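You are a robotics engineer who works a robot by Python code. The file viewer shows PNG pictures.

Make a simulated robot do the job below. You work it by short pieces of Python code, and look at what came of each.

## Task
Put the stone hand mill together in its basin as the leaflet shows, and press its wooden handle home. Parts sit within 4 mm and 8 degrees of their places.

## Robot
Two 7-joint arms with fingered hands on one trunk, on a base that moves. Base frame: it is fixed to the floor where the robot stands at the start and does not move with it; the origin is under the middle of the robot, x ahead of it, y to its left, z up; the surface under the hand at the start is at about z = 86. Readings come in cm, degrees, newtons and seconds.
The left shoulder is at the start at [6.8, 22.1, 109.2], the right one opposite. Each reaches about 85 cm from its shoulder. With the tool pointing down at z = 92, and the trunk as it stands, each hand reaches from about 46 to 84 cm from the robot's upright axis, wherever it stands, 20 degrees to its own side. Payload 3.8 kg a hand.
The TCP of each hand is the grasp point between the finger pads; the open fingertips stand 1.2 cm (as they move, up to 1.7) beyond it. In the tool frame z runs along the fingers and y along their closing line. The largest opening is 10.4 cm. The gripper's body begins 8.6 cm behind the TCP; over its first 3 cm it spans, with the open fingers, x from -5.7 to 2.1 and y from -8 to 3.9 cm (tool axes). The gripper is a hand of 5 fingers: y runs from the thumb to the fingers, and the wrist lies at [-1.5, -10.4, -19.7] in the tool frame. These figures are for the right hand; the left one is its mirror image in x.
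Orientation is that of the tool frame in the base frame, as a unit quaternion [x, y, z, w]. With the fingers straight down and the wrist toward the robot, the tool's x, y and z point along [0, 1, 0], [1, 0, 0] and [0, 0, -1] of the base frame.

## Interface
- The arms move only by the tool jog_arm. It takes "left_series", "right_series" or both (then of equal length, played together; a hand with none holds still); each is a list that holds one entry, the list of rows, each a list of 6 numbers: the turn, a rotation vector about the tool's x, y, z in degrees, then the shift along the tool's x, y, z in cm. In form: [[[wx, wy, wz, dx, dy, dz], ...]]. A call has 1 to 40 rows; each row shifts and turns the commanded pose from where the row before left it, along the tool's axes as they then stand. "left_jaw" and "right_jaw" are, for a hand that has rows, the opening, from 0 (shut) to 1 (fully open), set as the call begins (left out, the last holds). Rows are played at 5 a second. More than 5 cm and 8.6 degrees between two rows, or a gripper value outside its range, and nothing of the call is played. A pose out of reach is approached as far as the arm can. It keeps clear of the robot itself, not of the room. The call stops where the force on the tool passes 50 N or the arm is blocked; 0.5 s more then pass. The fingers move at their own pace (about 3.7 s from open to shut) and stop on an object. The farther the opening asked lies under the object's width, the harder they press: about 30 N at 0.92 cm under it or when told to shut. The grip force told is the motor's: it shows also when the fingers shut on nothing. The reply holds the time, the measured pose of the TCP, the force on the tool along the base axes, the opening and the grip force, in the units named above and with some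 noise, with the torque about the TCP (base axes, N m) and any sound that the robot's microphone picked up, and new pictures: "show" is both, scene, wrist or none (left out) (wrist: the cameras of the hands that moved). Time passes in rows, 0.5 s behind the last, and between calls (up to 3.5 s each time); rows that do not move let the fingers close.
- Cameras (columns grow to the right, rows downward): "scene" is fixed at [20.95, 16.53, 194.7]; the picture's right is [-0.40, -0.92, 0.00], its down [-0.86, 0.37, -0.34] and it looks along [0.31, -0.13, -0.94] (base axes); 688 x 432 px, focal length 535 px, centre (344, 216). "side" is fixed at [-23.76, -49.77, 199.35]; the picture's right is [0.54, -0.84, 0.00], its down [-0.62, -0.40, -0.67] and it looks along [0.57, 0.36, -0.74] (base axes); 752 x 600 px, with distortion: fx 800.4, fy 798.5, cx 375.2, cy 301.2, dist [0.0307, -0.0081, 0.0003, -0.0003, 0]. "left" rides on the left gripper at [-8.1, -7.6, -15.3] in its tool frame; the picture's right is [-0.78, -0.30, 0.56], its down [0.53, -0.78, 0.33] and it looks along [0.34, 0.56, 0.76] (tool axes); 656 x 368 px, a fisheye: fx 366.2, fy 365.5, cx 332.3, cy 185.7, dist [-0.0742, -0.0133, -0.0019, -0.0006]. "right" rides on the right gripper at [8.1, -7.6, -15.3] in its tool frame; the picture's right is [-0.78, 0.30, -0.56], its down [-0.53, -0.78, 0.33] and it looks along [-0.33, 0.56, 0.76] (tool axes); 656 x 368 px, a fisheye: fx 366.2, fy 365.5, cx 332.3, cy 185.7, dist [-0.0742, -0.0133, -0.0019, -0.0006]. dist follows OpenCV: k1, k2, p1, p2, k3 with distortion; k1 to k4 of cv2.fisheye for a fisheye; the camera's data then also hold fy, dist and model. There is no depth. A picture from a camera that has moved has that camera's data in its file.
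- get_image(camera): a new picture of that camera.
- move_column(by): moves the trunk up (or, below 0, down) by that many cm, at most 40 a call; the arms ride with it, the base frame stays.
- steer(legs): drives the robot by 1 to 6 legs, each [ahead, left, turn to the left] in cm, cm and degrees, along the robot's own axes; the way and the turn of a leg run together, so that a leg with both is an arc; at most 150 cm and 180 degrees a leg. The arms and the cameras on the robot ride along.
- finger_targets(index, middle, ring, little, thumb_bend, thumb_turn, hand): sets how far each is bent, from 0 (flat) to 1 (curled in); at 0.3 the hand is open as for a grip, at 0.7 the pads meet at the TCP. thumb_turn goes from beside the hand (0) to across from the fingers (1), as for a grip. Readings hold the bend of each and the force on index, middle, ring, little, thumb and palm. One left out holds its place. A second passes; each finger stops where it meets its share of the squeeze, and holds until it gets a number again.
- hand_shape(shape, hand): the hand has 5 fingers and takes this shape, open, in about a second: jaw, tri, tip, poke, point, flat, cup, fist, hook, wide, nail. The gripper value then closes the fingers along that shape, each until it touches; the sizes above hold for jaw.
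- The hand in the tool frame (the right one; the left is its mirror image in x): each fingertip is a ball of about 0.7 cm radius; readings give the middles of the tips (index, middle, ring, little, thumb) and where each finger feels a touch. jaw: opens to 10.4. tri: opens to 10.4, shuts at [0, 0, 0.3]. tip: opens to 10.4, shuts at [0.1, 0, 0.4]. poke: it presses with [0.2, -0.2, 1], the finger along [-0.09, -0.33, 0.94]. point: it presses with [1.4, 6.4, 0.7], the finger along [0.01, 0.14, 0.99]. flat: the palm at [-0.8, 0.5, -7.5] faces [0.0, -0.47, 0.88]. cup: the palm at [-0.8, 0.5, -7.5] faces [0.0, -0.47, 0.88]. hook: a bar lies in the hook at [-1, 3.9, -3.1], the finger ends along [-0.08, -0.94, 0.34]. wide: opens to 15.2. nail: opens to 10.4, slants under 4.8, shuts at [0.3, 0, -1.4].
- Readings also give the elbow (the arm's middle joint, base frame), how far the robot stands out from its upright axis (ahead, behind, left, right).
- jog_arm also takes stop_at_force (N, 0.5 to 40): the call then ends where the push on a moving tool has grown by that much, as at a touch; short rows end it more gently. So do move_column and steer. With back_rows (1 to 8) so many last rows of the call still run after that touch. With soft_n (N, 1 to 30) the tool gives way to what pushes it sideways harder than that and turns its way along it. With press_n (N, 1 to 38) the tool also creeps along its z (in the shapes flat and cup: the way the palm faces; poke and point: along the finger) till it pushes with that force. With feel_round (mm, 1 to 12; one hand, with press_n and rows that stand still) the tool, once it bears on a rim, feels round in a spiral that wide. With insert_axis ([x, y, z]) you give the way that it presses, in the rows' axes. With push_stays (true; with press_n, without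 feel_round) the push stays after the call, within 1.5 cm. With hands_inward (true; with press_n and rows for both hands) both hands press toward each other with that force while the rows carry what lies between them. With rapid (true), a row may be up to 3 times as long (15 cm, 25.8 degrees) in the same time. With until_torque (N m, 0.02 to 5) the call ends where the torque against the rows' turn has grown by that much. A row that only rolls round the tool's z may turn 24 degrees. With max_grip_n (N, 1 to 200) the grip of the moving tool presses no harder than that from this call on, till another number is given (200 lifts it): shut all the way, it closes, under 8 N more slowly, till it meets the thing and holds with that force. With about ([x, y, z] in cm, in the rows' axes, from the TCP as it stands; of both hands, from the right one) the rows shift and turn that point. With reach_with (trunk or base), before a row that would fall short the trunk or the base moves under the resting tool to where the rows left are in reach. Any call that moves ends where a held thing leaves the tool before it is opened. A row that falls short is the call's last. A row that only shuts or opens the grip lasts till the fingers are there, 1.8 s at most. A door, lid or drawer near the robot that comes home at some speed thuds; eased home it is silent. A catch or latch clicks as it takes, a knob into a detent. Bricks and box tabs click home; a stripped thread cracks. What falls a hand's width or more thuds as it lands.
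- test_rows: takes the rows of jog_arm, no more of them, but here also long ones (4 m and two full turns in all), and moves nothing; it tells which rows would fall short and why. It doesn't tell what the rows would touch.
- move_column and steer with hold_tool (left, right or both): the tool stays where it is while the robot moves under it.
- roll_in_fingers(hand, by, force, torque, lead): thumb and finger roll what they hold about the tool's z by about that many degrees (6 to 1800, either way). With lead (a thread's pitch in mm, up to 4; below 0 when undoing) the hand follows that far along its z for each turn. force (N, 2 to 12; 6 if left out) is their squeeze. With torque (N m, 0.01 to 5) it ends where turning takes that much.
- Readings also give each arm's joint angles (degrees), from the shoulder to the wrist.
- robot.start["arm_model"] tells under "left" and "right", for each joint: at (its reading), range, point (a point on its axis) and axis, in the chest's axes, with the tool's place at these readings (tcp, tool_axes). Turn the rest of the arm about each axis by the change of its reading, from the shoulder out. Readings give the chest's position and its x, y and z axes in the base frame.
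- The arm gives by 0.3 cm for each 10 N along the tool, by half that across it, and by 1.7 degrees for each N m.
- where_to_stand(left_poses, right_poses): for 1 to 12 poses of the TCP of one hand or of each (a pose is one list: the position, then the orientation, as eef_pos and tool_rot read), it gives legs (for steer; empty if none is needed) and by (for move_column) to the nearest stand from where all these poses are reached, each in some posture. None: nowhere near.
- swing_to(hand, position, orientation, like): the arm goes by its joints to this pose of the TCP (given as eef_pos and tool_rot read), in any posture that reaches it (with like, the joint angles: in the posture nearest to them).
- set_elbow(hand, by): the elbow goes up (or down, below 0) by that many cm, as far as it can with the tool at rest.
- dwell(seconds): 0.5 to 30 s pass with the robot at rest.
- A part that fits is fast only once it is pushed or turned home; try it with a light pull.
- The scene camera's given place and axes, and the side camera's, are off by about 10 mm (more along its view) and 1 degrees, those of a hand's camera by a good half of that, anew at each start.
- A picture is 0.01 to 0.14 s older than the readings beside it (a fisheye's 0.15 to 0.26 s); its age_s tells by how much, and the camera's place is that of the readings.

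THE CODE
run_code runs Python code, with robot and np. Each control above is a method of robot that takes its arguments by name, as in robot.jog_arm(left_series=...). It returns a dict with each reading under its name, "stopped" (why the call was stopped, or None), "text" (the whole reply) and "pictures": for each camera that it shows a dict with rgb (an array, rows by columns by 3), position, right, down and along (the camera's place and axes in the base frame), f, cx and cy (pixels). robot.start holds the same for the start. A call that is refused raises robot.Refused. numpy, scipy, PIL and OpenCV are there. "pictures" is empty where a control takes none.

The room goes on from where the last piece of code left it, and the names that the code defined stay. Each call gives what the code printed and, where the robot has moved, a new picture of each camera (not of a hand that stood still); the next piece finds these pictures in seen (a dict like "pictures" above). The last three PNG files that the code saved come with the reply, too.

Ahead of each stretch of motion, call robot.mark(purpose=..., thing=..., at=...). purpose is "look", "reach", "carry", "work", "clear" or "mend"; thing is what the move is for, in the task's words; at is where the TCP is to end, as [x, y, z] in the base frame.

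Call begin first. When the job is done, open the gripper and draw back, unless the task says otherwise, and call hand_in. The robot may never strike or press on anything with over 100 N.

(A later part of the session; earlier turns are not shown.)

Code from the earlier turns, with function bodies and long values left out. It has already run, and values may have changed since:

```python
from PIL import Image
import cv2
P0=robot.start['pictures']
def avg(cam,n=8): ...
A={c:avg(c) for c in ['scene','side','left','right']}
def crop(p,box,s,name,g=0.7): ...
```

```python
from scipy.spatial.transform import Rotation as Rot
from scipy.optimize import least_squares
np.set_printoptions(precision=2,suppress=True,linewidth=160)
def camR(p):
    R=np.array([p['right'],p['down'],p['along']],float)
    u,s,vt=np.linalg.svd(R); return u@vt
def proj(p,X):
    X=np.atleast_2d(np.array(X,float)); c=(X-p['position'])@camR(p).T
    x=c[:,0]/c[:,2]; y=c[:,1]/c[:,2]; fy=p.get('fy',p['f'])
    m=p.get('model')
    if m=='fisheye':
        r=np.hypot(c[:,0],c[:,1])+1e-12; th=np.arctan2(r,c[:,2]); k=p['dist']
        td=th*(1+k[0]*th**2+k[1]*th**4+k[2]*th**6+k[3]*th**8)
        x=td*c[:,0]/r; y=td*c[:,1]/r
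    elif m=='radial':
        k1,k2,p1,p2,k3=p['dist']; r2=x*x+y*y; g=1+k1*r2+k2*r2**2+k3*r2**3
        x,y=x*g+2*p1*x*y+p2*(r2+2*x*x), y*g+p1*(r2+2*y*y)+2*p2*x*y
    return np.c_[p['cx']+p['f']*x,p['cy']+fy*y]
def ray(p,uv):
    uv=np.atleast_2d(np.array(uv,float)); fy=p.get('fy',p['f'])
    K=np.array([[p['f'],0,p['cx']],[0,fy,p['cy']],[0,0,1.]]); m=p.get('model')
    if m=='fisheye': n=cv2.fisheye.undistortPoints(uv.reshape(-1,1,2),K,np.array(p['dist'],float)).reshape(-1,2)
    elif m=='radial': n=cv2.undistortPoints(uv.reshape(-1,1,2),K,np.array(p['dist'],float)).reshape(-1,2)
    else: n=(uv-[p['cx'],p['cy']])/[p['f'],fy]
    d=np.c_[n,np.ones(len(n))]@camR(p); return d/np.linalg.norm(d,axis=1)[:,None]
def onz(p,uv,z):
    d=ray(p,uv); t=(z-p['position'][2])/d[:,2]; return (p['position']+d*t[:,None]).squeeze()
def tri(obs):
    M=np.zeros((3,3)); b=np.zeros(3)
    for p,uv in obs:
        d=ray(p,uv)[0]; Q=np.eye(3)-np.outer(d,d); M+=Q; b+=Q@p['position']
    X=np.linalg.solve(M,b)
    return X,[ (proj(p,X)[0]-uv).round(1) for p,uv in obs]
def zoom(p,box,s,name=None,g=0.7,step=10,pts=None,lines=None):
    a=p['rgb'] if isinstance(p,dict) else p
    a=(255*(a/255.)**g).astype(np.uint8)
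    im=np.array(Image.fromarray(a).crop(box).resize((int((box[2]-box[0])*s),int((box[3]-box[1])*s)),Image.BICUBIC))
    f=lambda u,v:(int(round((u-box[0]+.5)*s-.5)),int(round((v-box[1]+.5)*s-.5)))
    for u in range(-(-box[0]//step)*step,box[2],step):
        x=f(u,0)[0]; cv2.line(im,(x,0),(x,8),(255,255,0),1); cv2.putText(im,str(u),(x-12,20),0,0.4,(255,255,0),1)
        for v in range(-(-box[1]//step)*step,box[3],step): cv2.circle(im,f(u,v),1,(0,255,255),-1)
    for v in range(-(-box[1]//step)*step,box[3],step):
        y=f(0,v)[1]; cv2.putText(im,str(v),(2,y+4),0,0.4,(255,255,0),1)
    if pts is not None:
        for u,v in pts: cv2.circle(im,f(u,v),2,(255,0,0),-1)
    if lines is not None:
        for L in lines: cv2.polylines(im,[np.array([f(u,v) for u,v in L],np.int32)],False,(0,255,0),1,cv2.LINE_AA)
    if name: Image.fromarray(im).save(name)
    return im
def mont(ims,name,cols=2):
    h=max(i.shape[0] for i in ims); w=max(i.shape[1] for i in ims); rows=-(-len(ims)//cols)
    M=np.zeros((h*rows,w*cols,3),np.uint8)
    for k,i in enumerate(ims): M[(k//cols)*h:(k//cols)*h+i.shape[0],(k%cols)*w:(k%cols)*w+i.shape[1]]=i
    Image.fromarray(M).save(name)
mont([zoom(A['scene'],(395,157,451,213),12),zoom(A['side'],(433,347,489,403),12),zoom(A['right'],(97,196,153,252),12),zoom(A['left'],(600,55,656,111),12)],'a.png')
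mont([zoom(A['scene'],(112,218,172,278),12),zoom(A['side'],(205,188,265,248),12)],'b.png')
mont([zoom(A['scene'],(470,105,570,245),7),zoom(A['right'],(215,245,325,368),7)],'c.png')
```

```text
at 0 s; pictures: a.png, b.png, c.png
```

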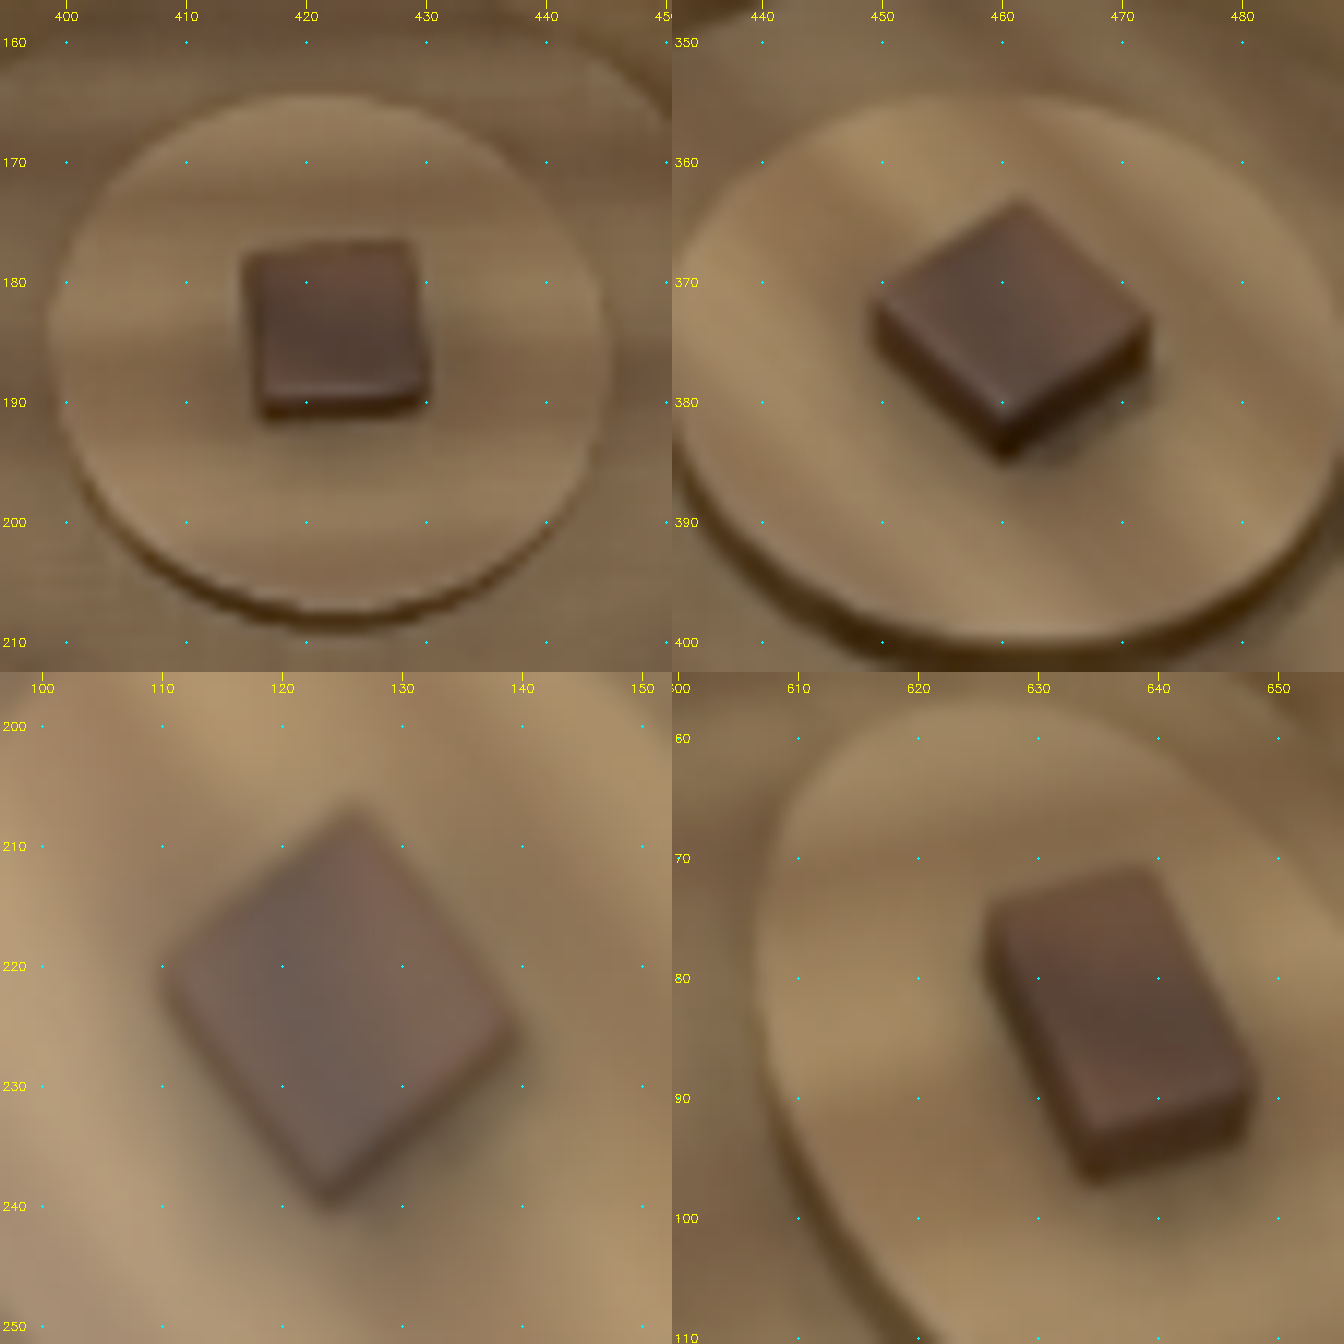

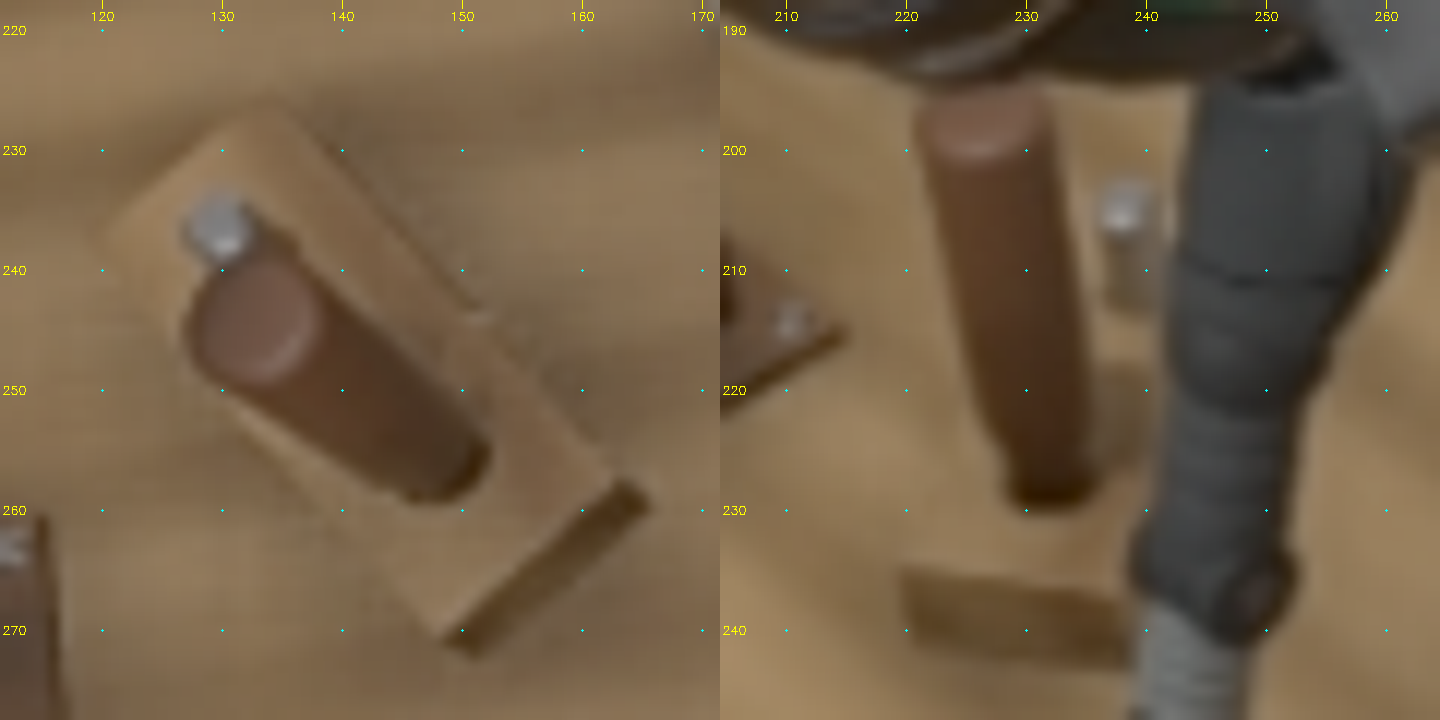

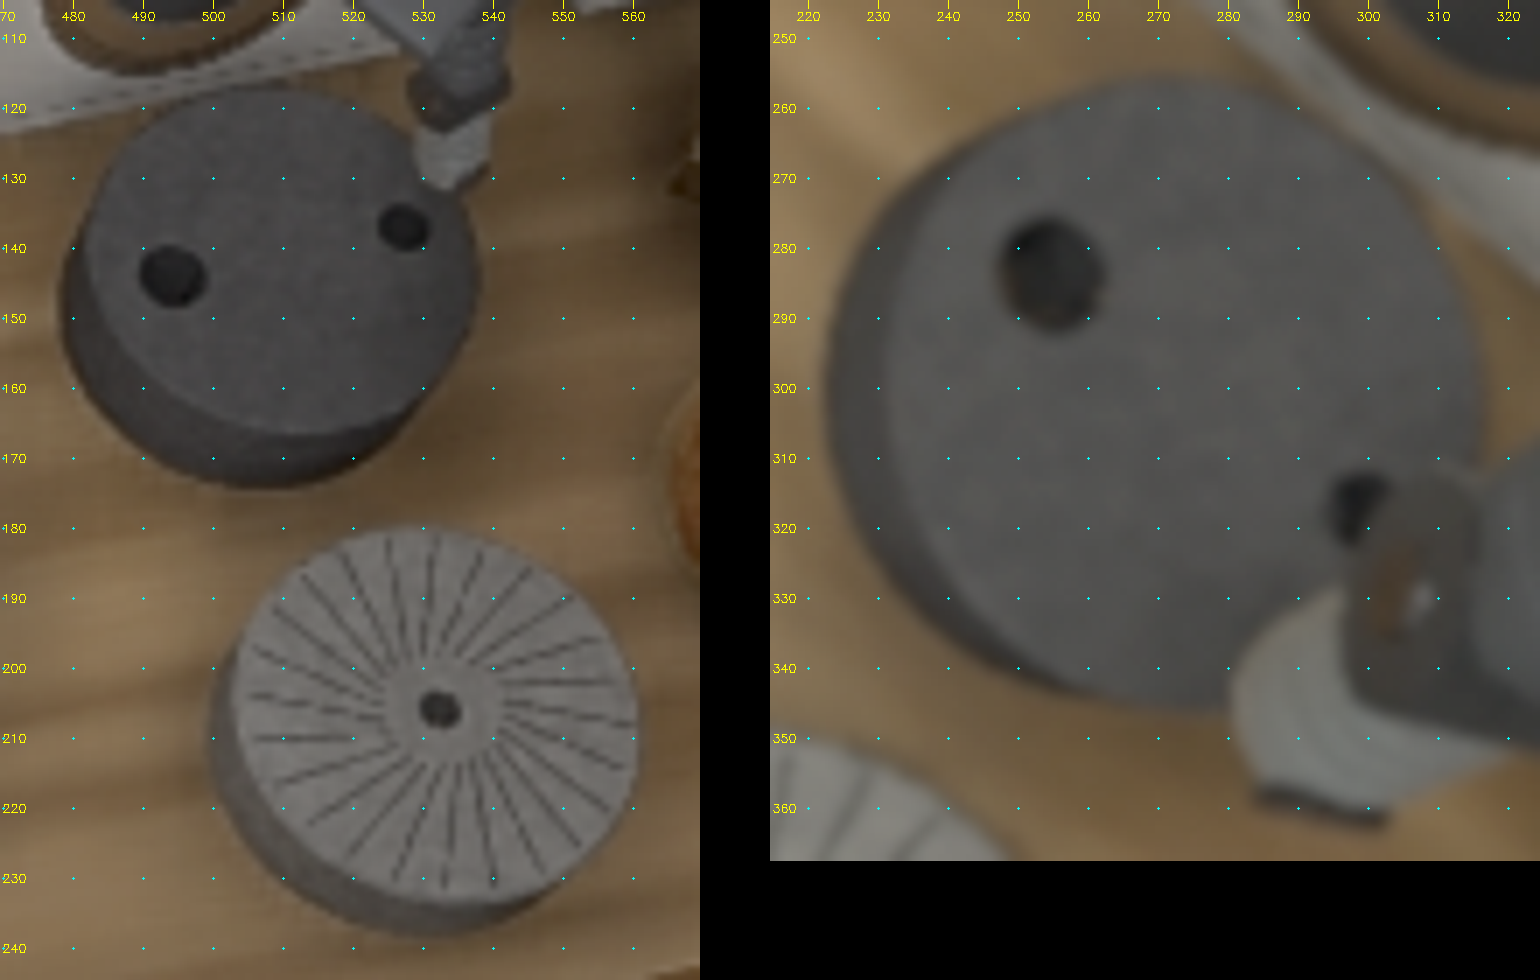

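```python
def patches(lst,name,h=14,s=10,cols=5):
    ims=[]
    for p,(u,v) in lst:
        b=(int(u)-h,int(v)-h,int(u)+h,int(v)+h)
        ims.append(zoom(p,b,s,step=5,pts=[(u,v)]))
    mont(ims,name,cols)
C={'ten':{'scene':(422.5,183),'side':(461,372.3),'right':(124.7,223),'left':(637.3,82)},
'feed':{'scene':(494.3,144),'right':(254.7,284)},
'bed':{'scene':(532.3,205.8),'side':(523.4,482.9)},
'lid':{'scene':(198.8,207.6),'side':(299.4,234.2),'left':(322,187)},
'red':{'scene':(244.5,189),'side':(341.3,253.5),'left':(381,149),'right':(35,33)},
'blue':{'scene':(349.6,259.5),'side':(332,355),'left':(568,236)},
'ring':{'scene':(321.8,272.6),'side':(306,347),'left':(521,270)},
'pin':{'scene':(129.6,236.5),'side':(238,205)},
'hdl':{'scene':(132.7,244),'side':(226.3,197.3)},
'air':{'scene':(595,109),'side':(697.3,473.4),'right':(394,356)},
}
patches([(A[c],uv) for k in ['bed','lid','red','blue','ring','air'] for c,uv in C[k].items()],'a.png')
for k,o in C.items(): print(k,tri([(A[c],uv) for c,uv in o.items()]))
zoom(A['right'],(0,0,656,368),2.3,'b.png',step=50)
zoom(A['left'],(0,0,656,368),2.3,'c.png',step=50)
```

```text
ten (array([ 55.86, -16.71,  88.59]), [array([-0.8,  1.4]), array([ 1. , -4.5]), array([3. , 5.8]), array([-0.6,  2.1])])
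feed (array([ 55.84, -31.8 ,  96.36]), [array([-1.4, -1.2]), array([-0.1,  3.4])])
bed (array([ 41.63, -35.62,  88.84]), [array([-0.4,  2.5]), array([ 2.8, -1.9])])
lid (array([71.04, 29.41, 86.21]), [array([-0.7, -0.7]), array([ 0.6, -3.6]), array([4.9, 4.1])])
red (array([70.76, 18.86, 86.54]), [array([-0.3,  0.6]), array([-0. , -4.2]), array([3.8, 2.9]), array([0.8, 0.9])])
blue (array([46.92,  4.21, 87.63]), [array([-0.5,  0.2]), array([ 1.8, -0.7]), array([0.5, 2.6])])
ring (array([47.22, 10.53, 85.27]), [array([-1.1,  0.3]), array([ 0.7, -0.3]), array([1.6, 0.4])])
pin (array([69.99, 44.77, 86.85]), [array([-0.1,  0.6]), array([ 0.5, -0.2])])
hdl (array([65.36, 43.  , 93.11]), [array([-0.1,  0.7]), array([ 0.6, -0.3])])
air (array([ 55.86, -57.58,  91.71]), [array([-4.4,  2.1]), array([ 4.7, -2.1]), array([1.2, 4.1])])
at 0 s; pictures: a.png, b.png, c.png
```

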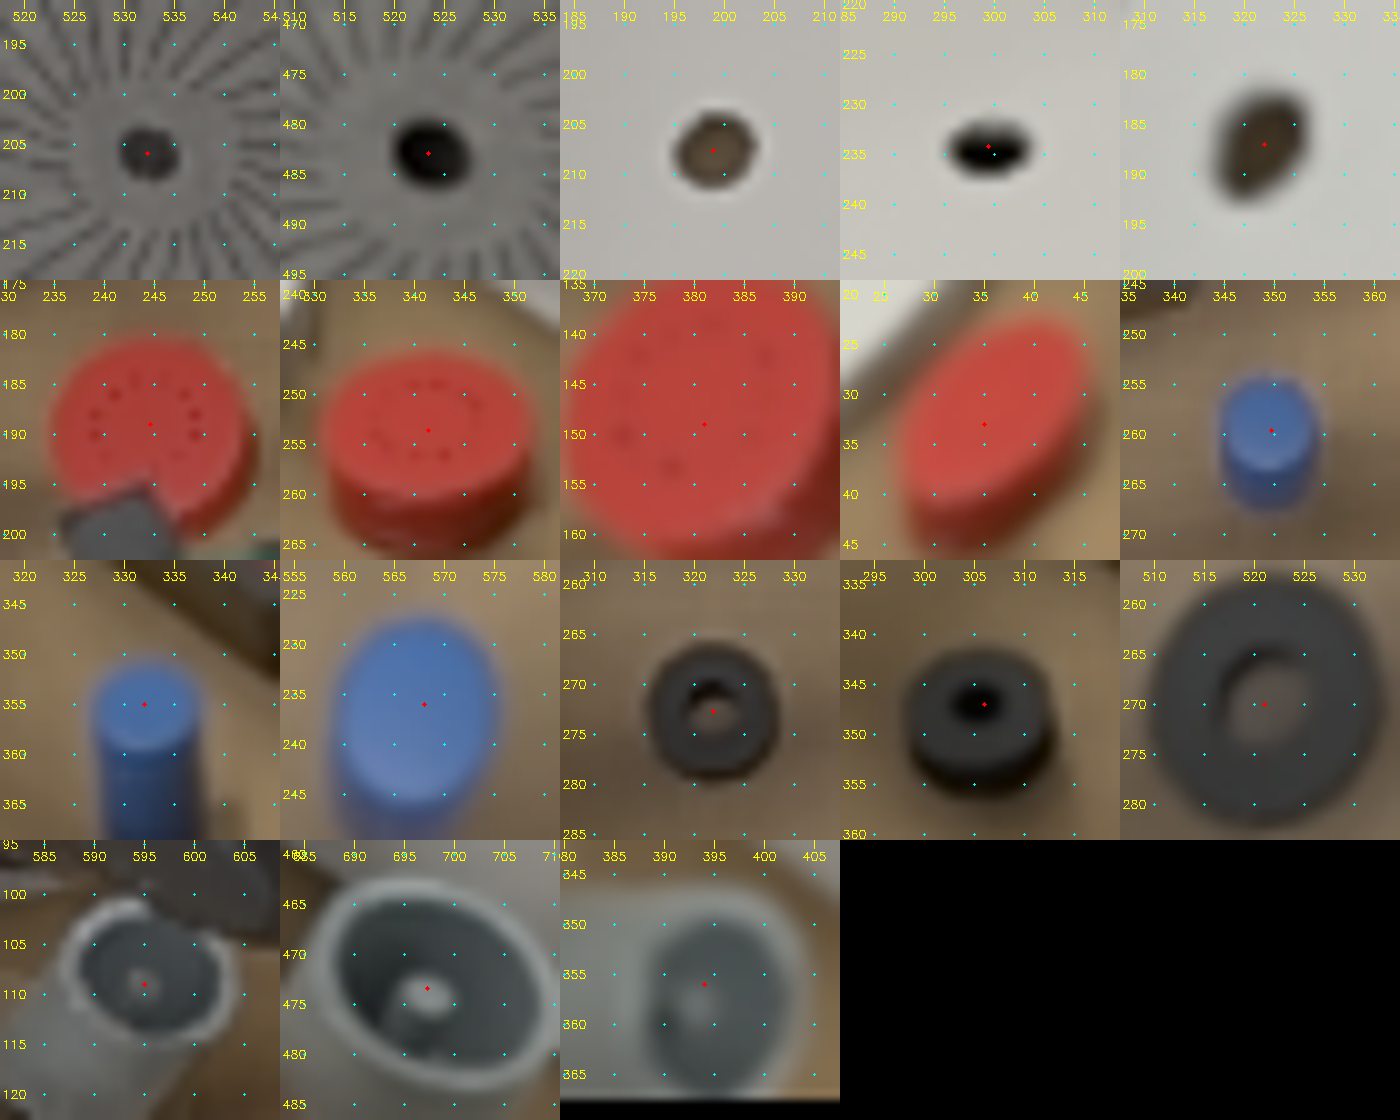

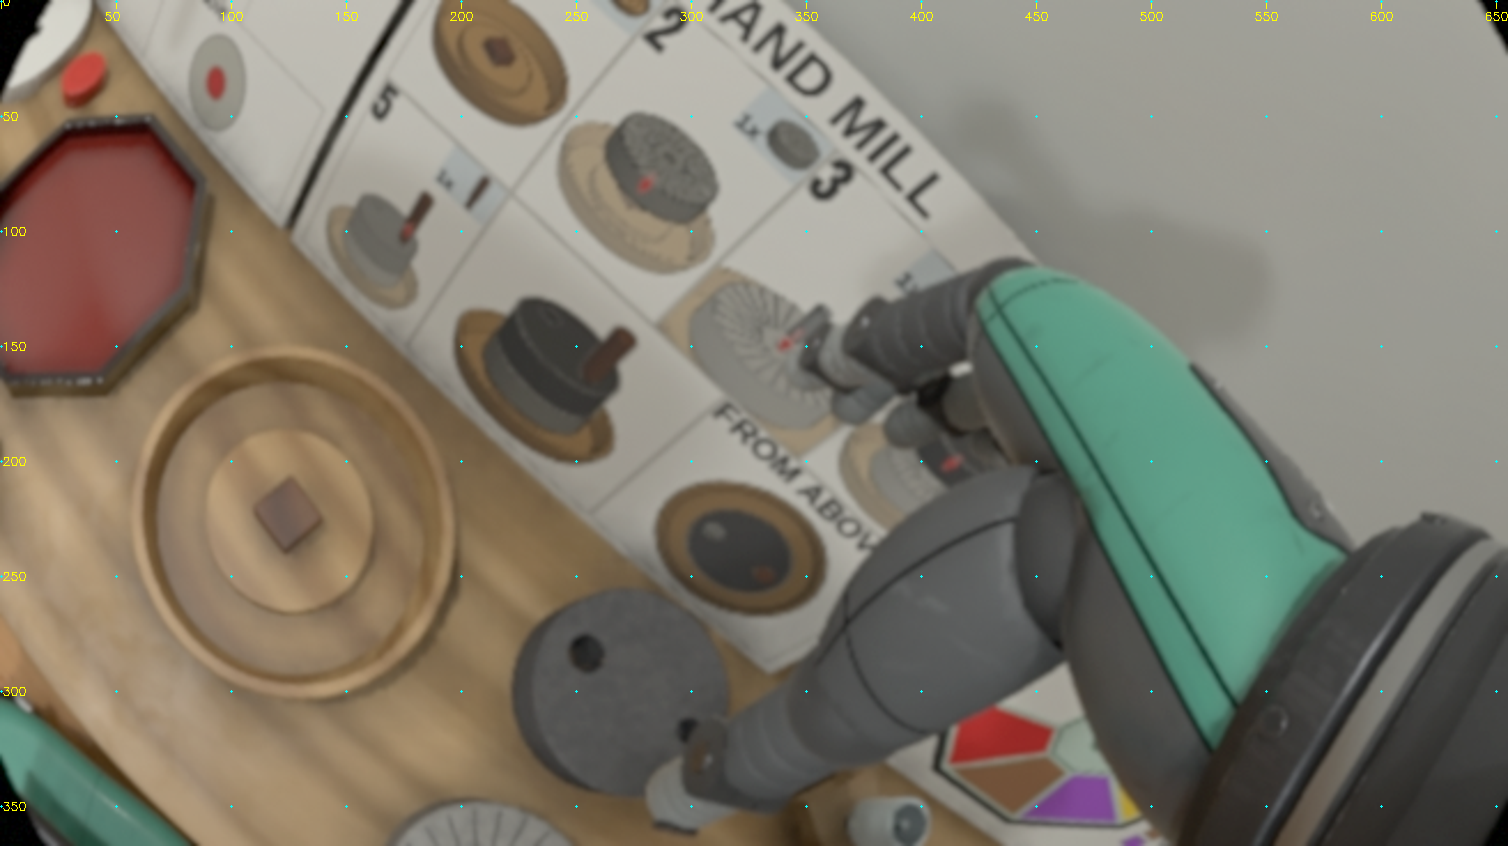

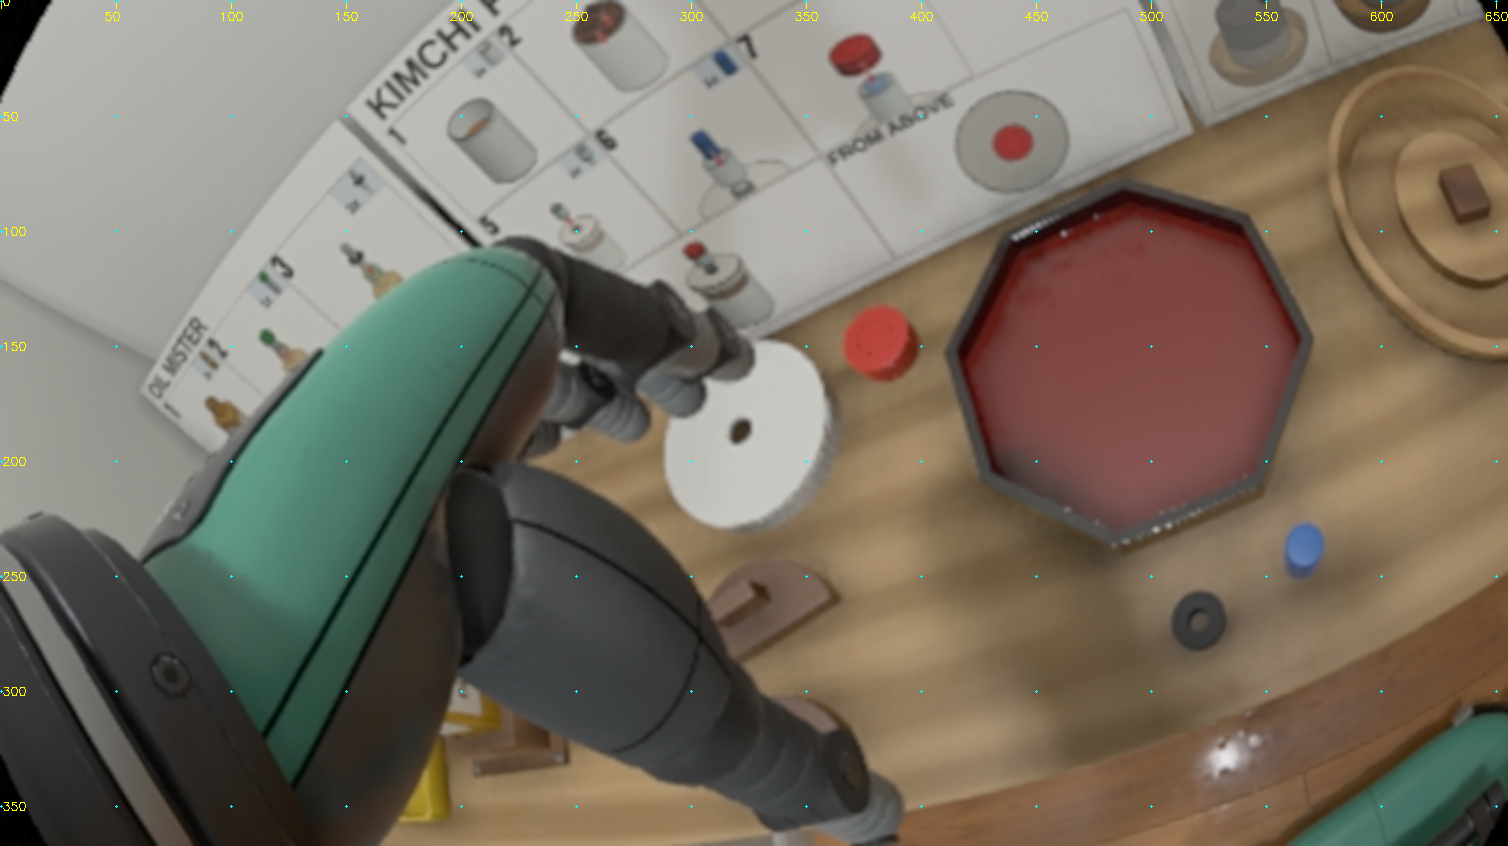

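```python
C['red']={'scene':(244.1,188.9),'side':(341.4,252.9),'left':(380.3,147.6),'right':(35.8,31.8)}
C['blue']={'scene':(349.4,259.0),'side':(332.1,355.2),'left':(567.2,236.5)}
C['ring']={'scene':(321.8,271.9),'side':(305.3,346.9),'left':(521,269.4)}
C['air']={'scene':(595,109),'side':(697.1,474),'right':(393.2,358)}
C['lid']['side']=(299.4,234.4); C['lid']['left']=(321.8,187.3); C['bed']['side']=(523.8,483); C['bed']['scene']=(532.4,205.9)
D={'kdot':{'scene':(294.6,145.3),'side':(410,256.5),'left':(440,61.7),'right':(93.5,35.3)},
'a2':{'scene':(422.2,63),'right':(280.6,79.6)},
'a3':{'scene':(470.8,57.7),'side':(603,296.5),'right':(340.8,149)},
'a5':{'scene':(380.4,118),'side':(491.5,293),'right':(177,99.7)},
'fa':{'scene':(489.3,98.4),'side':(605.7,370.7),'right':(310,230)},
'fh':{'scene':(507.6,94.7),'side':(626.4,383.6),'right':(331.6,249)},
'k7':{'scene':(262.8,117.5),'side':(400.5,200.5),'left':(371.3,23)},
'k6':{'scene':(228.5,110.7),'side':(381.4,172.6),'left':(315,27)},
'k8':{'scene':(197,153),'side':(339.2,194.3),'left':(301.6,108)},
}
patches([(A[c],uv) for k in D for c,uv in D[k].items()],'a.png',h=12,s=10,cols=6)
s=robot.start
def T_of(r,h): return np.array(r[h+'_eef_pos'],float),Rot.from_quat(r[h+'_tool_rot']).as_matrix()
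ims=[]
for h in ['left','right']:
    p,R=T_of(s,h); tips=p+np.array(s[h+'_fingertips'])@R.T
    for c in ['scene','side']:
        uv=proj(A[c],tips); m=uv.mean(0)*.5+uv[4]*.5; 
        ims.append(zoom(A[c],(int(m[0])-50,int(m[1])-60,int(m[0])+50,int(m[1])+40),7,pts=uv))
mont(ims,'b.png')
```

```text
at 0 s; pictures: a.png, b.png
```

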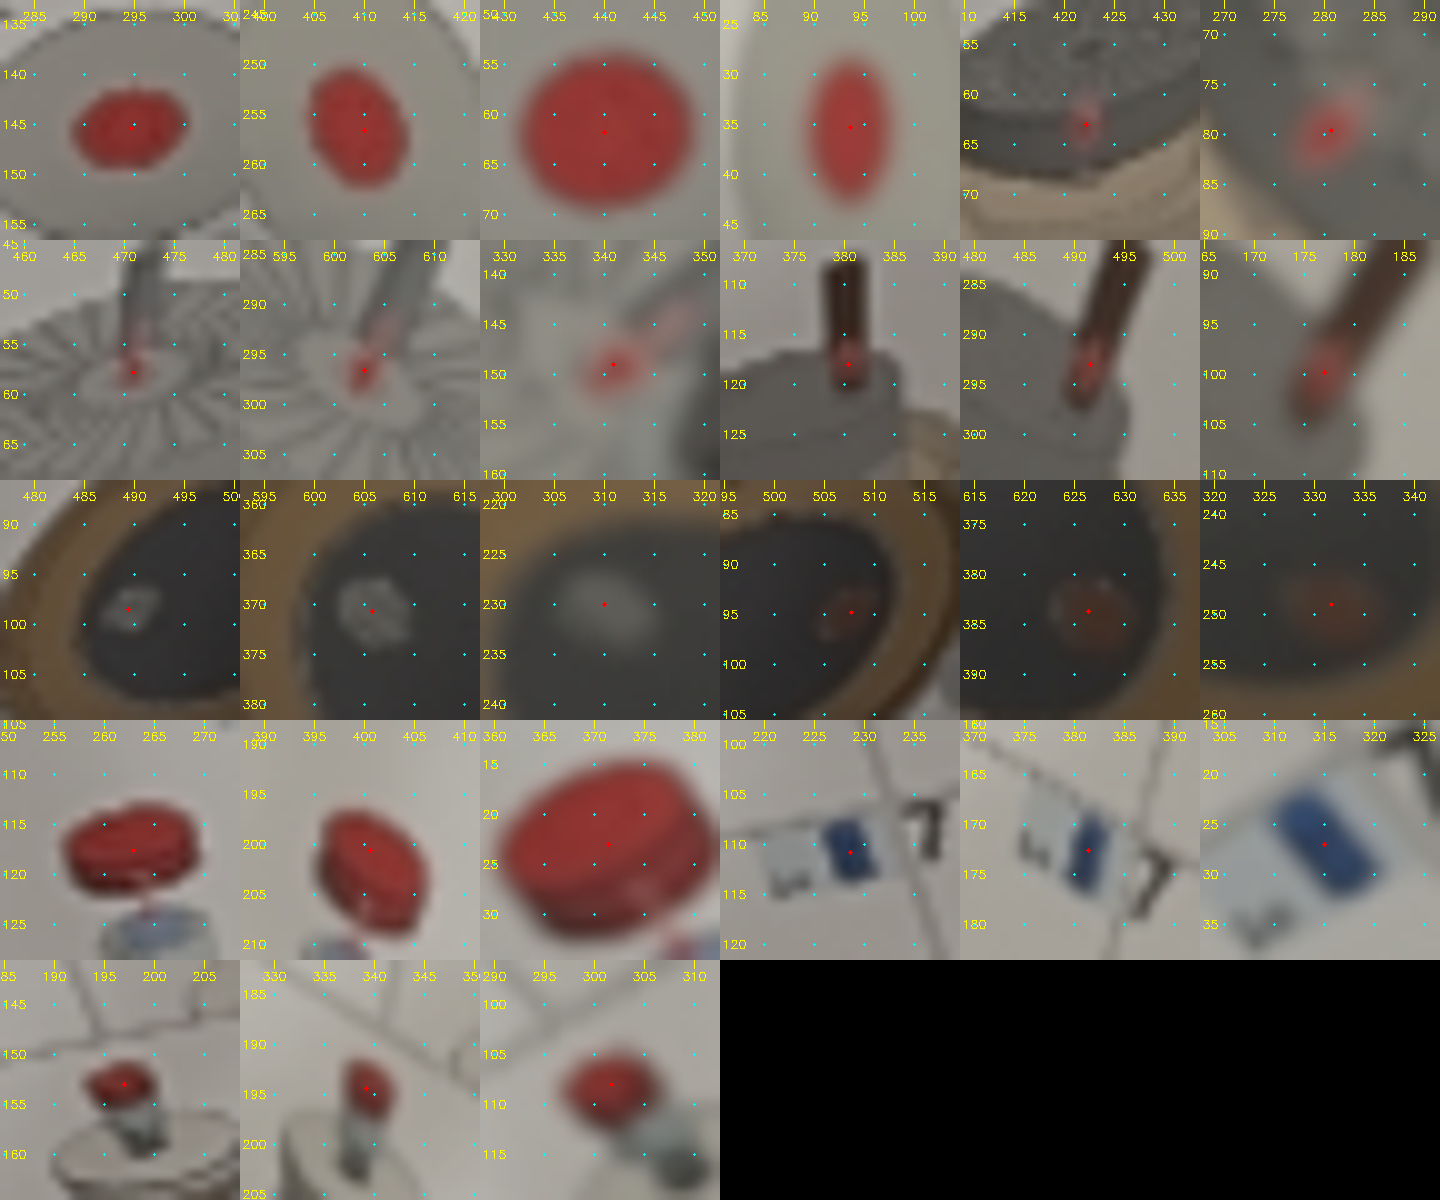

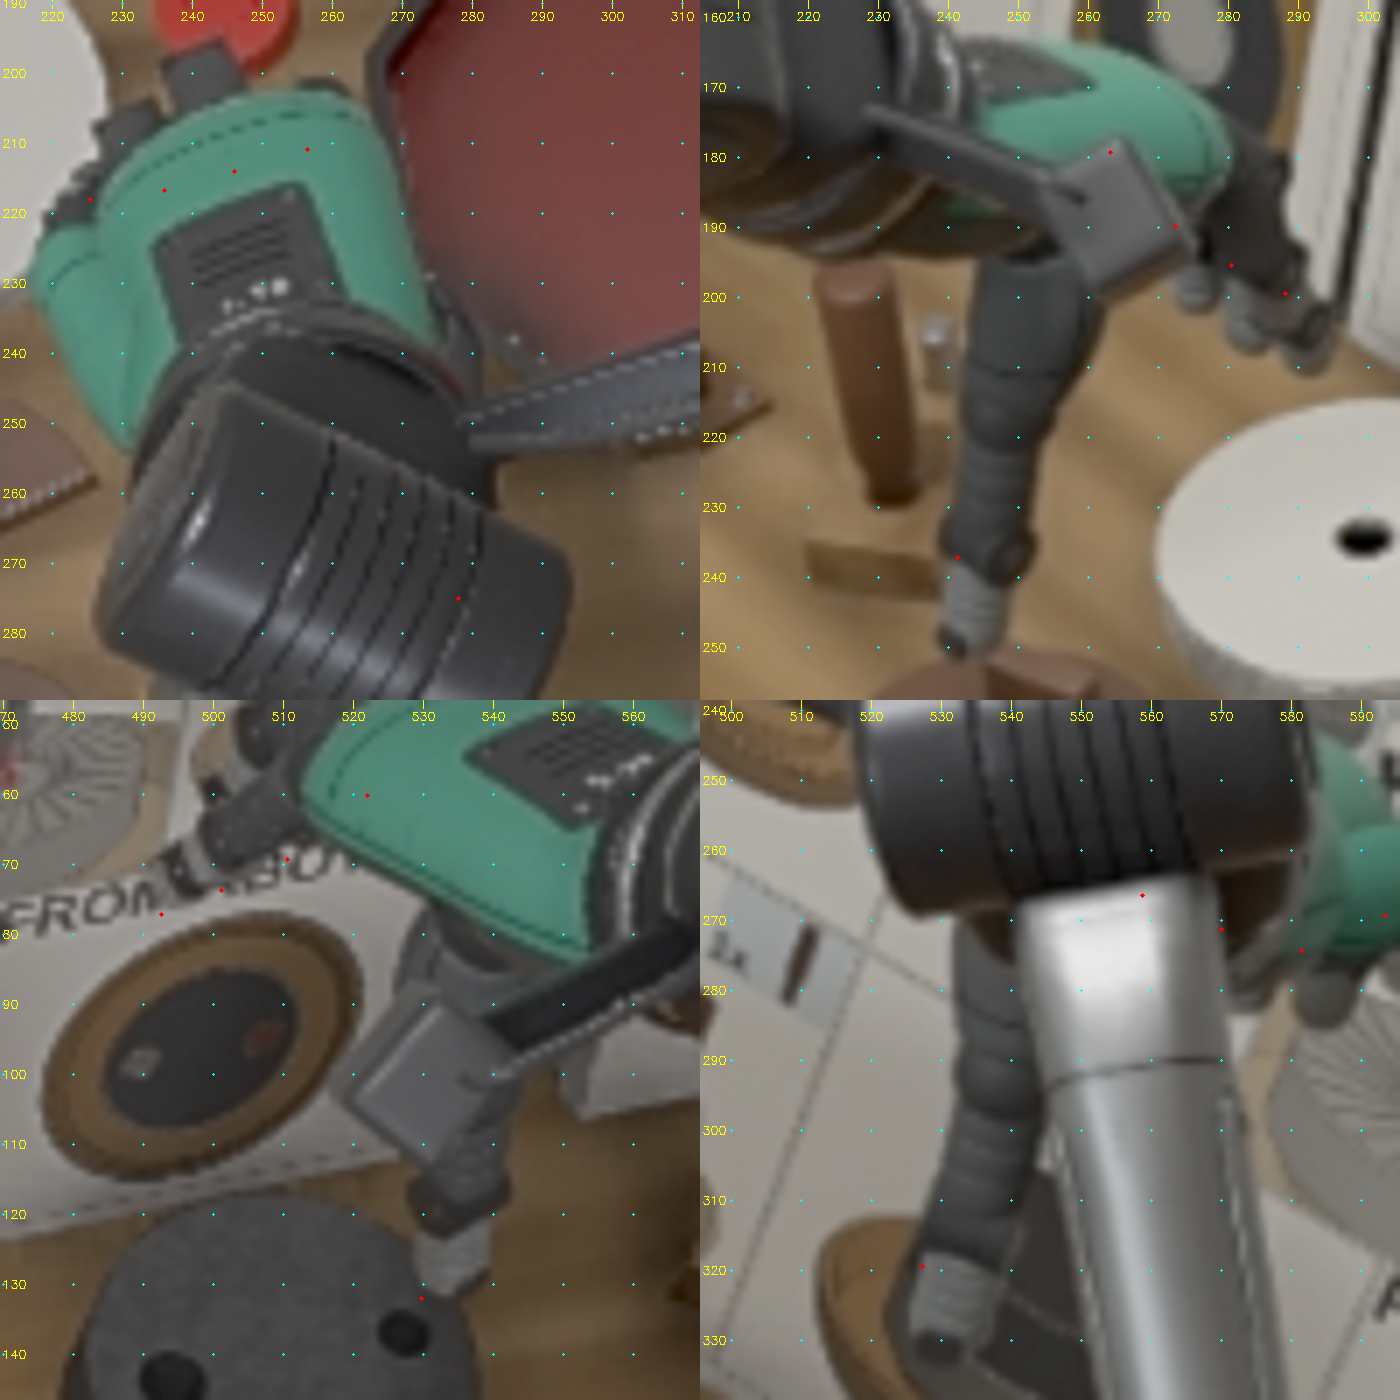

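```python
D['kdot']={'scene':(294.4,145.5),'side':(409.3,256.4),'left':(440.2,61.7),'right':(93.5,35.8)}
D['a2']={'scene':(422.2,63),'right':(280.2,79.9)}
D['a3']={'scene':(470.8,57.7),'side':(602.8,297),'right':(340.6,149.3)}
D['a5']={'scene':(380.4,118),'side':(491.3,293.3),'right':(176.8,100.2)}
D['fa']={'scene':(489.5,98.3),'side':(605.9,370.8),'right':(310.4,230.8)}
D['fh']={'scene':(507.5,94.9),'side':(626.6,384),'right':(331.6,249.3)}
D['k7']={'scene':(262.7,117.6),'side':(400.7,202.8),'left':(371.3,23.4)}
D['k6']={'scene':(228.5,110.7),'side':(381.4,173),'left':(315.3,27)}
D['k8']={'scene':(196.6,153),'side':(339.4,194.6),'left':(301.6,108.5)}
C.update(D)
def adj(p,x):
    # correction in camera frame: rotation vec (rad), shift (cm)
    R=camR(p); q=dict(p); R2=Rot.from_rotvec(x[:3]).as_matrix()@R
    q['right'],q['down'],q['along']=R2; q['position']=p['position']+x[3:6]@R; return q
tipsW={h:T_of(s,h)[0]+np.array(s[h+'_fingertips'])@T_of(s,h)[1].T for h in ['left','right']}
ANC=[('side',A['side'],tipsW['left'][4],(243,247)),('side',A['side'],tipsW['left'][0],(290.5,207.5)),('side',A['side'],tipsW['left'][1],(283,204)),('side',A['side'],tipsW['left'][2],(275,199)),
('side',A['side'],tipsW['right'][4],(530.5,328)),('side',A['side'],tipsW['right'][2],(584.5,281.3)),('scene',A['scene'],tipsW['right'][4],(533.5,127.5)),('scene',A['scene'],tipsW['right'][0],(496,71.5))]
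OBS=[(k,c,A[c],uv) for k in C for c,uv in C[k].items()]
cams=['scene','side','left','right']
def BA(OBS,ANC,KN={},verbose=True):
    names=sorted(set(o[0] for o in OBS))
    X0=[tri([(p,uv) for k2,c,p,uv in OBS if k2==k])[0] for k in names]
    def res(x):
        r=[]; cx={c:x[6*i:6*i+6] for i,c in enumerate(cams)}; X=x[24:].reshape(-1,3)
        for k,c,p,uv in OBS: r+=list((proj(adj(p,cx[c]),X[names.index(k)])[0]-uv)/(0.35 if c in('scene','side') else 0.6))
        for c,p,W,uv in ANC: r+=list((proj(adj(p,cx[c]),W)[0]-uv)/1.5)
        for k,(W,sg) in KN.items(): r+=list((X[names.index(k)]-W)/sg)
        for c in cams:
            f=1 if c in('scene','side') else .55
            r+=list(cx[c][:3]/np.radians(.7*f))+list(cx[c][3:]/(np.array([.7,.7,1.4])*f))
        return np.array(r)
    o=least_squares(res,np.r_[np.zeros(24),np.ravel(X0)],loss='soft_l1',f_scale=2)
    cx={c:o.x[6*i:6*i+6] for i,c in enumerate(cams)}; X=dict(zip(names,o.x[24:].reshape(-1,3)))
    sd=np.sqrt(np.diag(np.linalg.inv(o.jac.T@o.jac)))
    if verbose:
        for c in cams: print(c,np.degrees(cx[c][:3]),cx[c][3:])
        for i,k in enumerate(names): print(k,X[k],sd[24+3*i:27+3*i],[(c,(proj(adj(p,cx[c]),X[k])[0]-uv).round(1).tolist()) for k2,c,p,uv in OBS if k2==k])
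        print([(proj(adj(p,cx[c]),W)[0]-uv).round(1).tolist() for c,p,W,uv in ANC])
    return cx,X
CX,XP=BA(OBS,ANC)
B={c:adj(A[c],CX[c]) for c in cams}
```

```text
scene [-0.02  0.66 -0.59] [0.54 0.23 0.8 ]
side [-0.35  0.13 -0.23] [-0.15 -0.54  0.19]
left [ 0.32 -0.08  0.15] [-0.15  0.32  0.65]
right [ 0.18  0.09 -0.51] [ 0.13  0.27 -0.67]
a2 [ 73.67 -22.55 104.63] [0.33 0.15 0.37] [('scene', [-0.0, 0.0]), ('right', [0.1, -0.0])]
a3 [ 71.48 -32.42 103.51] [0.29 0.15 0.33] [('scene', [-0.1, 0.1]), ('side', [0.1, -0.1]), ('right', [-0.0, 0.3])]
a5 [ 71.7  -13.19  93.19] [0.31 0.13 0.39] [('scene', [0.0, -0.2]), ('side', [-0.1, 0.1]), ('right', [-0.1, 0.1])]
air [ 54.95 -56.01  93.06] [0.28 0.25 0.42] [('scene', [-0.0, -0.0]), ('side', [0.0, 0.0]), ('right', [0.1, 0.1])]
bed [ 41.86 -34.36  89.29] [0.22 0.16 0.4 ] [('scene', [0.0, -0.0]), ('side', [-0.0, 0.0])]
blue [46.89  5.05 89.19] [0.22 0.17 0.37] [('scene', [-0.0, -0.2]), ('side', [0.0, 0.0]), ('left', [0.1, 0.3])]
fa [ 66.83 -37.23  92.23] [0.29 0.18 0.4 ] [('scene', [0.1, 0.0]), ('side', [0.0, -0.0]), ('right', [-0.2, -0.2])]
feed [ 57.23 -33.54  90.58] [0.34 0.32 0.8 ] [('scene', [0.0, 0.0]), ('right', [0.0, -0.1])]
fh [ 65.99 -41.14  92.3 ] [0.3  0.19 0.4 ] [('scene', [-0.2, -0.0]), ('side', [-0.0, -0.0]), ('right', [0.2, 0.3])]
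hdl [64.78 42.71 95.75] [0.38 0.38 0.47] [('scene', [-0.0, 0.1]), ('side', [0.1, -0.1])]
k6 [ 80.51  15.99 102.61] [0.38 0.21 0.37] [('scene', [0.0, -0.1]), ('side', [-0.0, 0.1]), ('left', [-0.2, 0.0])]
k7 [78.28 10.21 99.38] [0.36 0.19 0.37] [('scene', [0.0, -0.0]), ('side', [-0.0, -0.1]), ('left', [0.1, 0.2])]
k8 [79.44 25.46 93.84] [0.43 0.28 0.45] [('scene', [0.0, -0.0]), ('side', [-0.0, -0.2]), ('left', [0.3, 0.2])]
kdot [74.57  5.8  90.37] [0.35 0.18 0.41] [('scene', [0.0, -0.2]), ('side', [-0.0, -0.0]), ('left', [0.1, 0.3]), ('right', [-0.1, 0.1])]
lid [70.62 29.7  87.5 ] [0.4  0.31 0.5 ] [('scene', [0.0, -0.0]), ('side', [0.0, 0.1]), ('left', [-0.2, 0.1])]
pin [69.39 44.52 89.56] [0.43 0.41 0.54] [('scene', [-0.0, 0.0]), ('side', [0.0, -0.0])]
red [70.81 19.4  87.3 ] [0.36 0.24 0.45] [('scene', [-0.1, 0.2]), ('side', [-0.1, 0.3]), ('left', [-0.0, -0.7]), ('right', [-0.1, -0.3])]
ring [47.05 11.13 87.38] [0.23 0.2  0.39] [('scene', [0.0, 0.1]), ('side', [0.1, -0.0]), ('left', [-0.1, -0.1])]
ten [ 55.79 -15.89  89.02] [0.24 0.13 0.38] [('scene', [0.1, 0.3]), ('side', [-0.1, 0.1]), ('right', [0.2, -0.3]), ('left', [-0.1, -0.4])]
[[0.6, -1.0], [-0.1, 0.5], [-0.3, -0.1], [-0.4, -0.7], [0.1, -0.2], [0.1, 0.8], [0.6, 0.2], [-0.2, 1.2]]
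at 0 s; pictures: none, as the robot has not moved
```

```python
from scipy.ndimage import map_coordinates, gaussian_filter
def circ(c,r,a0=0,a1=360,n=73):
    a=np.radians(np.linspace(a0,a1,n)); return np.c_[c[0]+r*np.cos(a),c[1]+r*np.sin(a),np.full(n,c[2])]
def edges(p,W,rng=2.5,minc=2):
    uv=proj(p,W); t=np.gradient(uv,axis=0); n=np.c_[t[:,1],-t[:,0]]; n/=np.linalg.norm(n,axis=1)[:,None]
    im=p.get('rgbf',p['rgb']).astype(float); im=gaussian_filter(im,(.6,.6,0)); ss=np.arange(-rng-.5,rng+.51,.1); out=[]
    for q,m in zip(uv,n):
        if not(4<q[0]<im.shape[1]-4 and 4<q[1]<im.shape[0]-4): continue
        pts=q+ss[:,None]*m; pr=np.array([map_coordinates(im[:,:,k],[pts[:,1],pts[:,0]],order=1) for k in range(3)]).T
        g=np.linalg.norm(pr[10:]-pr[:-10],axis=1); g=gaussian_filter(g,3); i=g.argmax()
        if g[i]>minc and 0<i<len(g)-1: out.append(q+ss[i+5]*m)
    return np.array(out)
def fitc(p,uv,z):
    P=onz(p,uv,z)[:,:2]; o=least_squares(lambda x:np.linalg.norm(P-x[:2],axis=1)-x[2],[*P.mean(0),3],loss='cauchy',f_scale=.05); return o.x
def fitz(p,uv,c,r,z0):
    o=least_squares(lambda z:np.linalg.norm(onz(p,uv,z[0])[:,:2]-c[:2],axis=1)-r,[z0],loss='cauchy',f_scale=.05); return o.x[0]
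# bed stone
c=XP['bed']
for cam,a in [('scene',(0,360)),('side',(-30,200)),('right',(-20,30))]:
    e=edges(B[cam],circ(c,5.5,*a),3); print(cam,len(e),fitc(B[cam],e,c[2]), fitz(B[cam],e,c,5.5,89))
e=edges(B['scene'],circ([c[0],c[1],85.7],5.5,70,170),2.5); print('bottom',fitz(B['scene'],e,c,5.5,86))
e=edges(B['side'],circ([c[0],c[1],85.7],5.5,130,180),3.5); print('bottom',fitz(B['side'],e,c,5.5,86))
# runner
uvs=[(482,141),(486,128),(497,119),(508,117),(520,120.5),(538,143),(534,157),(525,164),(513,166.5),(498,163),(487,154)]
uvr=[(231,298),(236,276),(250,261),(272,255),(293,261),(308,275),(316.5,298),(275,346),(256,341),(239,325)]
for z in [89,89.5,90,90.5]: print(z,fitc(B['scene'],uvs,z),fitc(B['right'],uvr,z),onz(B['scene'],(527.2,137),z),onz(B['scene'],(494.3,144),z))
print('tenon',onz(B['right'],[(126,206),(140,225.5),(123.6,240),(109,220.5)],89),onz(B['side'],[(461.5,362.7),(472.7,373),(460.4,382),(449,372)],89),onz(B['scene'],[(414.5,177.3),(428.7,176.2),(430.6,189),(416.3,190)],89))
print('leaflet bottom',onz(B['scene'],[(349,149),(470,123.5),(157,189),(345,150)],85.7),onz(B['side'],[(646,434.5)],85.7))
print('table edge',onz(B['scene'],[(0,373),(200,329),(379,288),(490,262),(640,226)],85.7))
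```

```text
scene 53 [ 41.85 -34.22   5.93] 89.93865689254119
side 29 [ 41.59 -34.38   6.11] 89.89434718060825
right 32 [48460.11 -2560.31 48478.32] 92.12908541797033
bottom 84.66222086785189
bottom 84.68772056609633
89 [ 56.95 -37.72   6.05] [ 56.93 -37.58   6.19] [ 56.37 -41.67  89.  ] [ 57.79 -34.29  89.  ]
89.5 [ 56.78 -37.46   6.02] [ 56.8  -37.38   6.12] [ 56.2 -41.4  89.5] [ 57.61 -34.05  89.5 ]
90 [ 56.6  -37.2    5.99] [ 56.68 -37.18   6.05] [ 56.03 -41.12  90.  ] [ 57.44 -33.82  90.  ]
90.5 [ 56.43 -36.95   5.96] [ 56.55 -36.98   5.98] [ 55.86 -40.85  90.5 ] [ 57.26 -33.58  90.5 ]
tenon [[ 57.66 -14.95  89.  ]
 [ 56.59 -17.74  89.  ]
 [ 53.87 -16.78  89.  ]
 [ 54.85 -13.96  89.  ]] [[ 57.74 -14.96  89.  ]
 [ 56.78 -17.67  89.  ]
 [ 53.93 -16.8   89.  ]
 [ 54.78 -14.1   89.  ]] [[ 57.74 -14.94  89.  ]
 [ 56.74 -17.82  89.  ]
 [ 53.93 -16.86  89.  ]
 [ 54.95 -14.    89.  ]]
leaflet bottom [[ 71.12  -5.54  85.7 ]
 [ 65.79 -33.38  85.7 ]
 [ 79.38  37.    85.7 ]
 [ 71.26  -4.62  85.7 ]] [ 63.2  -47.08  85.7 ]
table edge [[ 54.3   76.73  85.7 ]
 [ 46.56  37.96  85.7 ]
 [ 39.64   1.63  85.7 ]
 [ 35.31 -21.75  85.7 ]
 [ 29.43 -54.49  85.7 ]]
at 0 s; pictures: none, as the robot has not moved
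```

```python
def fitmulti(views,c0,r0,rng=2,fix={}):
    x=np.array([*c0,r0],float)
    for it in range(3):
        E=[(p,edges(p,circ(x[:3],x[3],*a),rng)) for p,a in views]
        def res(x):
            r=[np.linalg.norm(onz(p,e,x[2])[:,:2]-x[:2],axis=1)-x[3] for p,e in E if len(e)>2]
            return np.concatenate(r+[[100*(x[i]-v)] for i,v in fix.items()])
        o=least_squares(res,x,loss='soft_l1',f_scale=.04); x=o.x
    return x,np.median(abs(o.fun))
bed,_=fitmulti([(B['scene'],(0,360)),(B['side'],(-60,170))],XP['bed'],6); print('bed',bed,_)
b0,_=fitmulti([(B['scene'],(70,170)),(B['side'],(120,170))],[*bed[:2],85.8],6,fix={0:bed[0],1:bed[1],3:bed[3]}); print('bed bottom',b0,_)
run,_=fitmulti([(B['scene'],(-60,250)),(B['right'],(-90,200))],[56.5,-36.95,90.5],6); print('run',run,_)
r0,_=fitmulti([(B['scene'],(70,190)),(B['side'],(120,170)),(B['right'],(70,170))],[*run[:2],85.8],6,fix={0:run[0],1:run[1],3:run[3]}); print('run bottom',r0,_)
plat,_=fitmulti([(B['scene'],(0,360)),(B['side'],(0,360)),(B['right'],(0,360))],[55.8,-15.9,88],4.9,1.5); print('plat',plat,_)
rim,_=fitmulti([(B['scene'],(0,360)),(B['side'],(0,360)),(B['right'],(0,360))],[55.8,-15.9,89.5],9.3,2.5); print('rim',rim,_)
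Ls=[circ(x[:3],x[3]) for x in [bed,b0,run,r0,plat,rim]]
zoom(B['scene'],(370,105,570,245),7,'a.png',lines=[proj(B['scene'],L) for L in Ls],step=20)
zoom(B['side'],(395,320,635,530),6,'b.png',lines=[proj(B['side'],L) for L in Ls],step=20)
# leaflet plane
Q=np.array([XP[k] for k in ['a2','a3','a5','fa','fh']]); m=Q.mean(0); n=np.linalg.svd(Q-m)[2][2]; n*=-np.sign(n[0])
ex=np.cross([0,0,1],n); ex/=np.linalg.norm(ex); ey=np.cross(n,ex); print(n,ex,ey,np.degrees(np.arctan2(-n[1],-n[0])))
def rect(p,m,ex,ey,xr,yr,s):
    gx,gy=np.meshgrid(np.arange(xr[0],xr[1],1/s),np.arange(yr[1],yr[0],-1/s))
    W=m+gx.reshape(-1,1)*ex+gy.reshape(-1,1)*ey; uv=proj(p,W).astype(np.float32)
    a=(255*(p['rgb']/255.)**.7).astype(np.uint8)
    return cv2.remap(a,uv[:,0].reshape(gx.shape),uv[:,1].reshape(gx.shape),cv2.INTER_CUBIC)
mont([rect(B[c],m,ex,ey,(-24,22),(-13,20),17) for c in ['scene','side','right']],'c.png')
LEAF=(m,n)
```

```text
bed [ 41.87 -34.28  89.1    5.96] 0.027685127374927898
bed bottom [ 41.87 -34.28  85.86   5.96] 0.022854565241259728
run [ 56.61 -37.16  90.2    6.06] 0.04101941643112372
run bottom [ 56.61 -37.16  86.12   6.06] 0.027588323108681756
plat [ 55.8  -15.89  87.78   4.97] 0.02333068867117216
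rim [ 56.03 -16.21  88.71   9.24] 0.06898178464319216
[-0.93  0.18  0.31] [-0.19 -0.98  0.  ] [ 0.3  -0.06  0.95] -10.842558628923957
at 0 s; pictures: a.png, b.png, c.png
```

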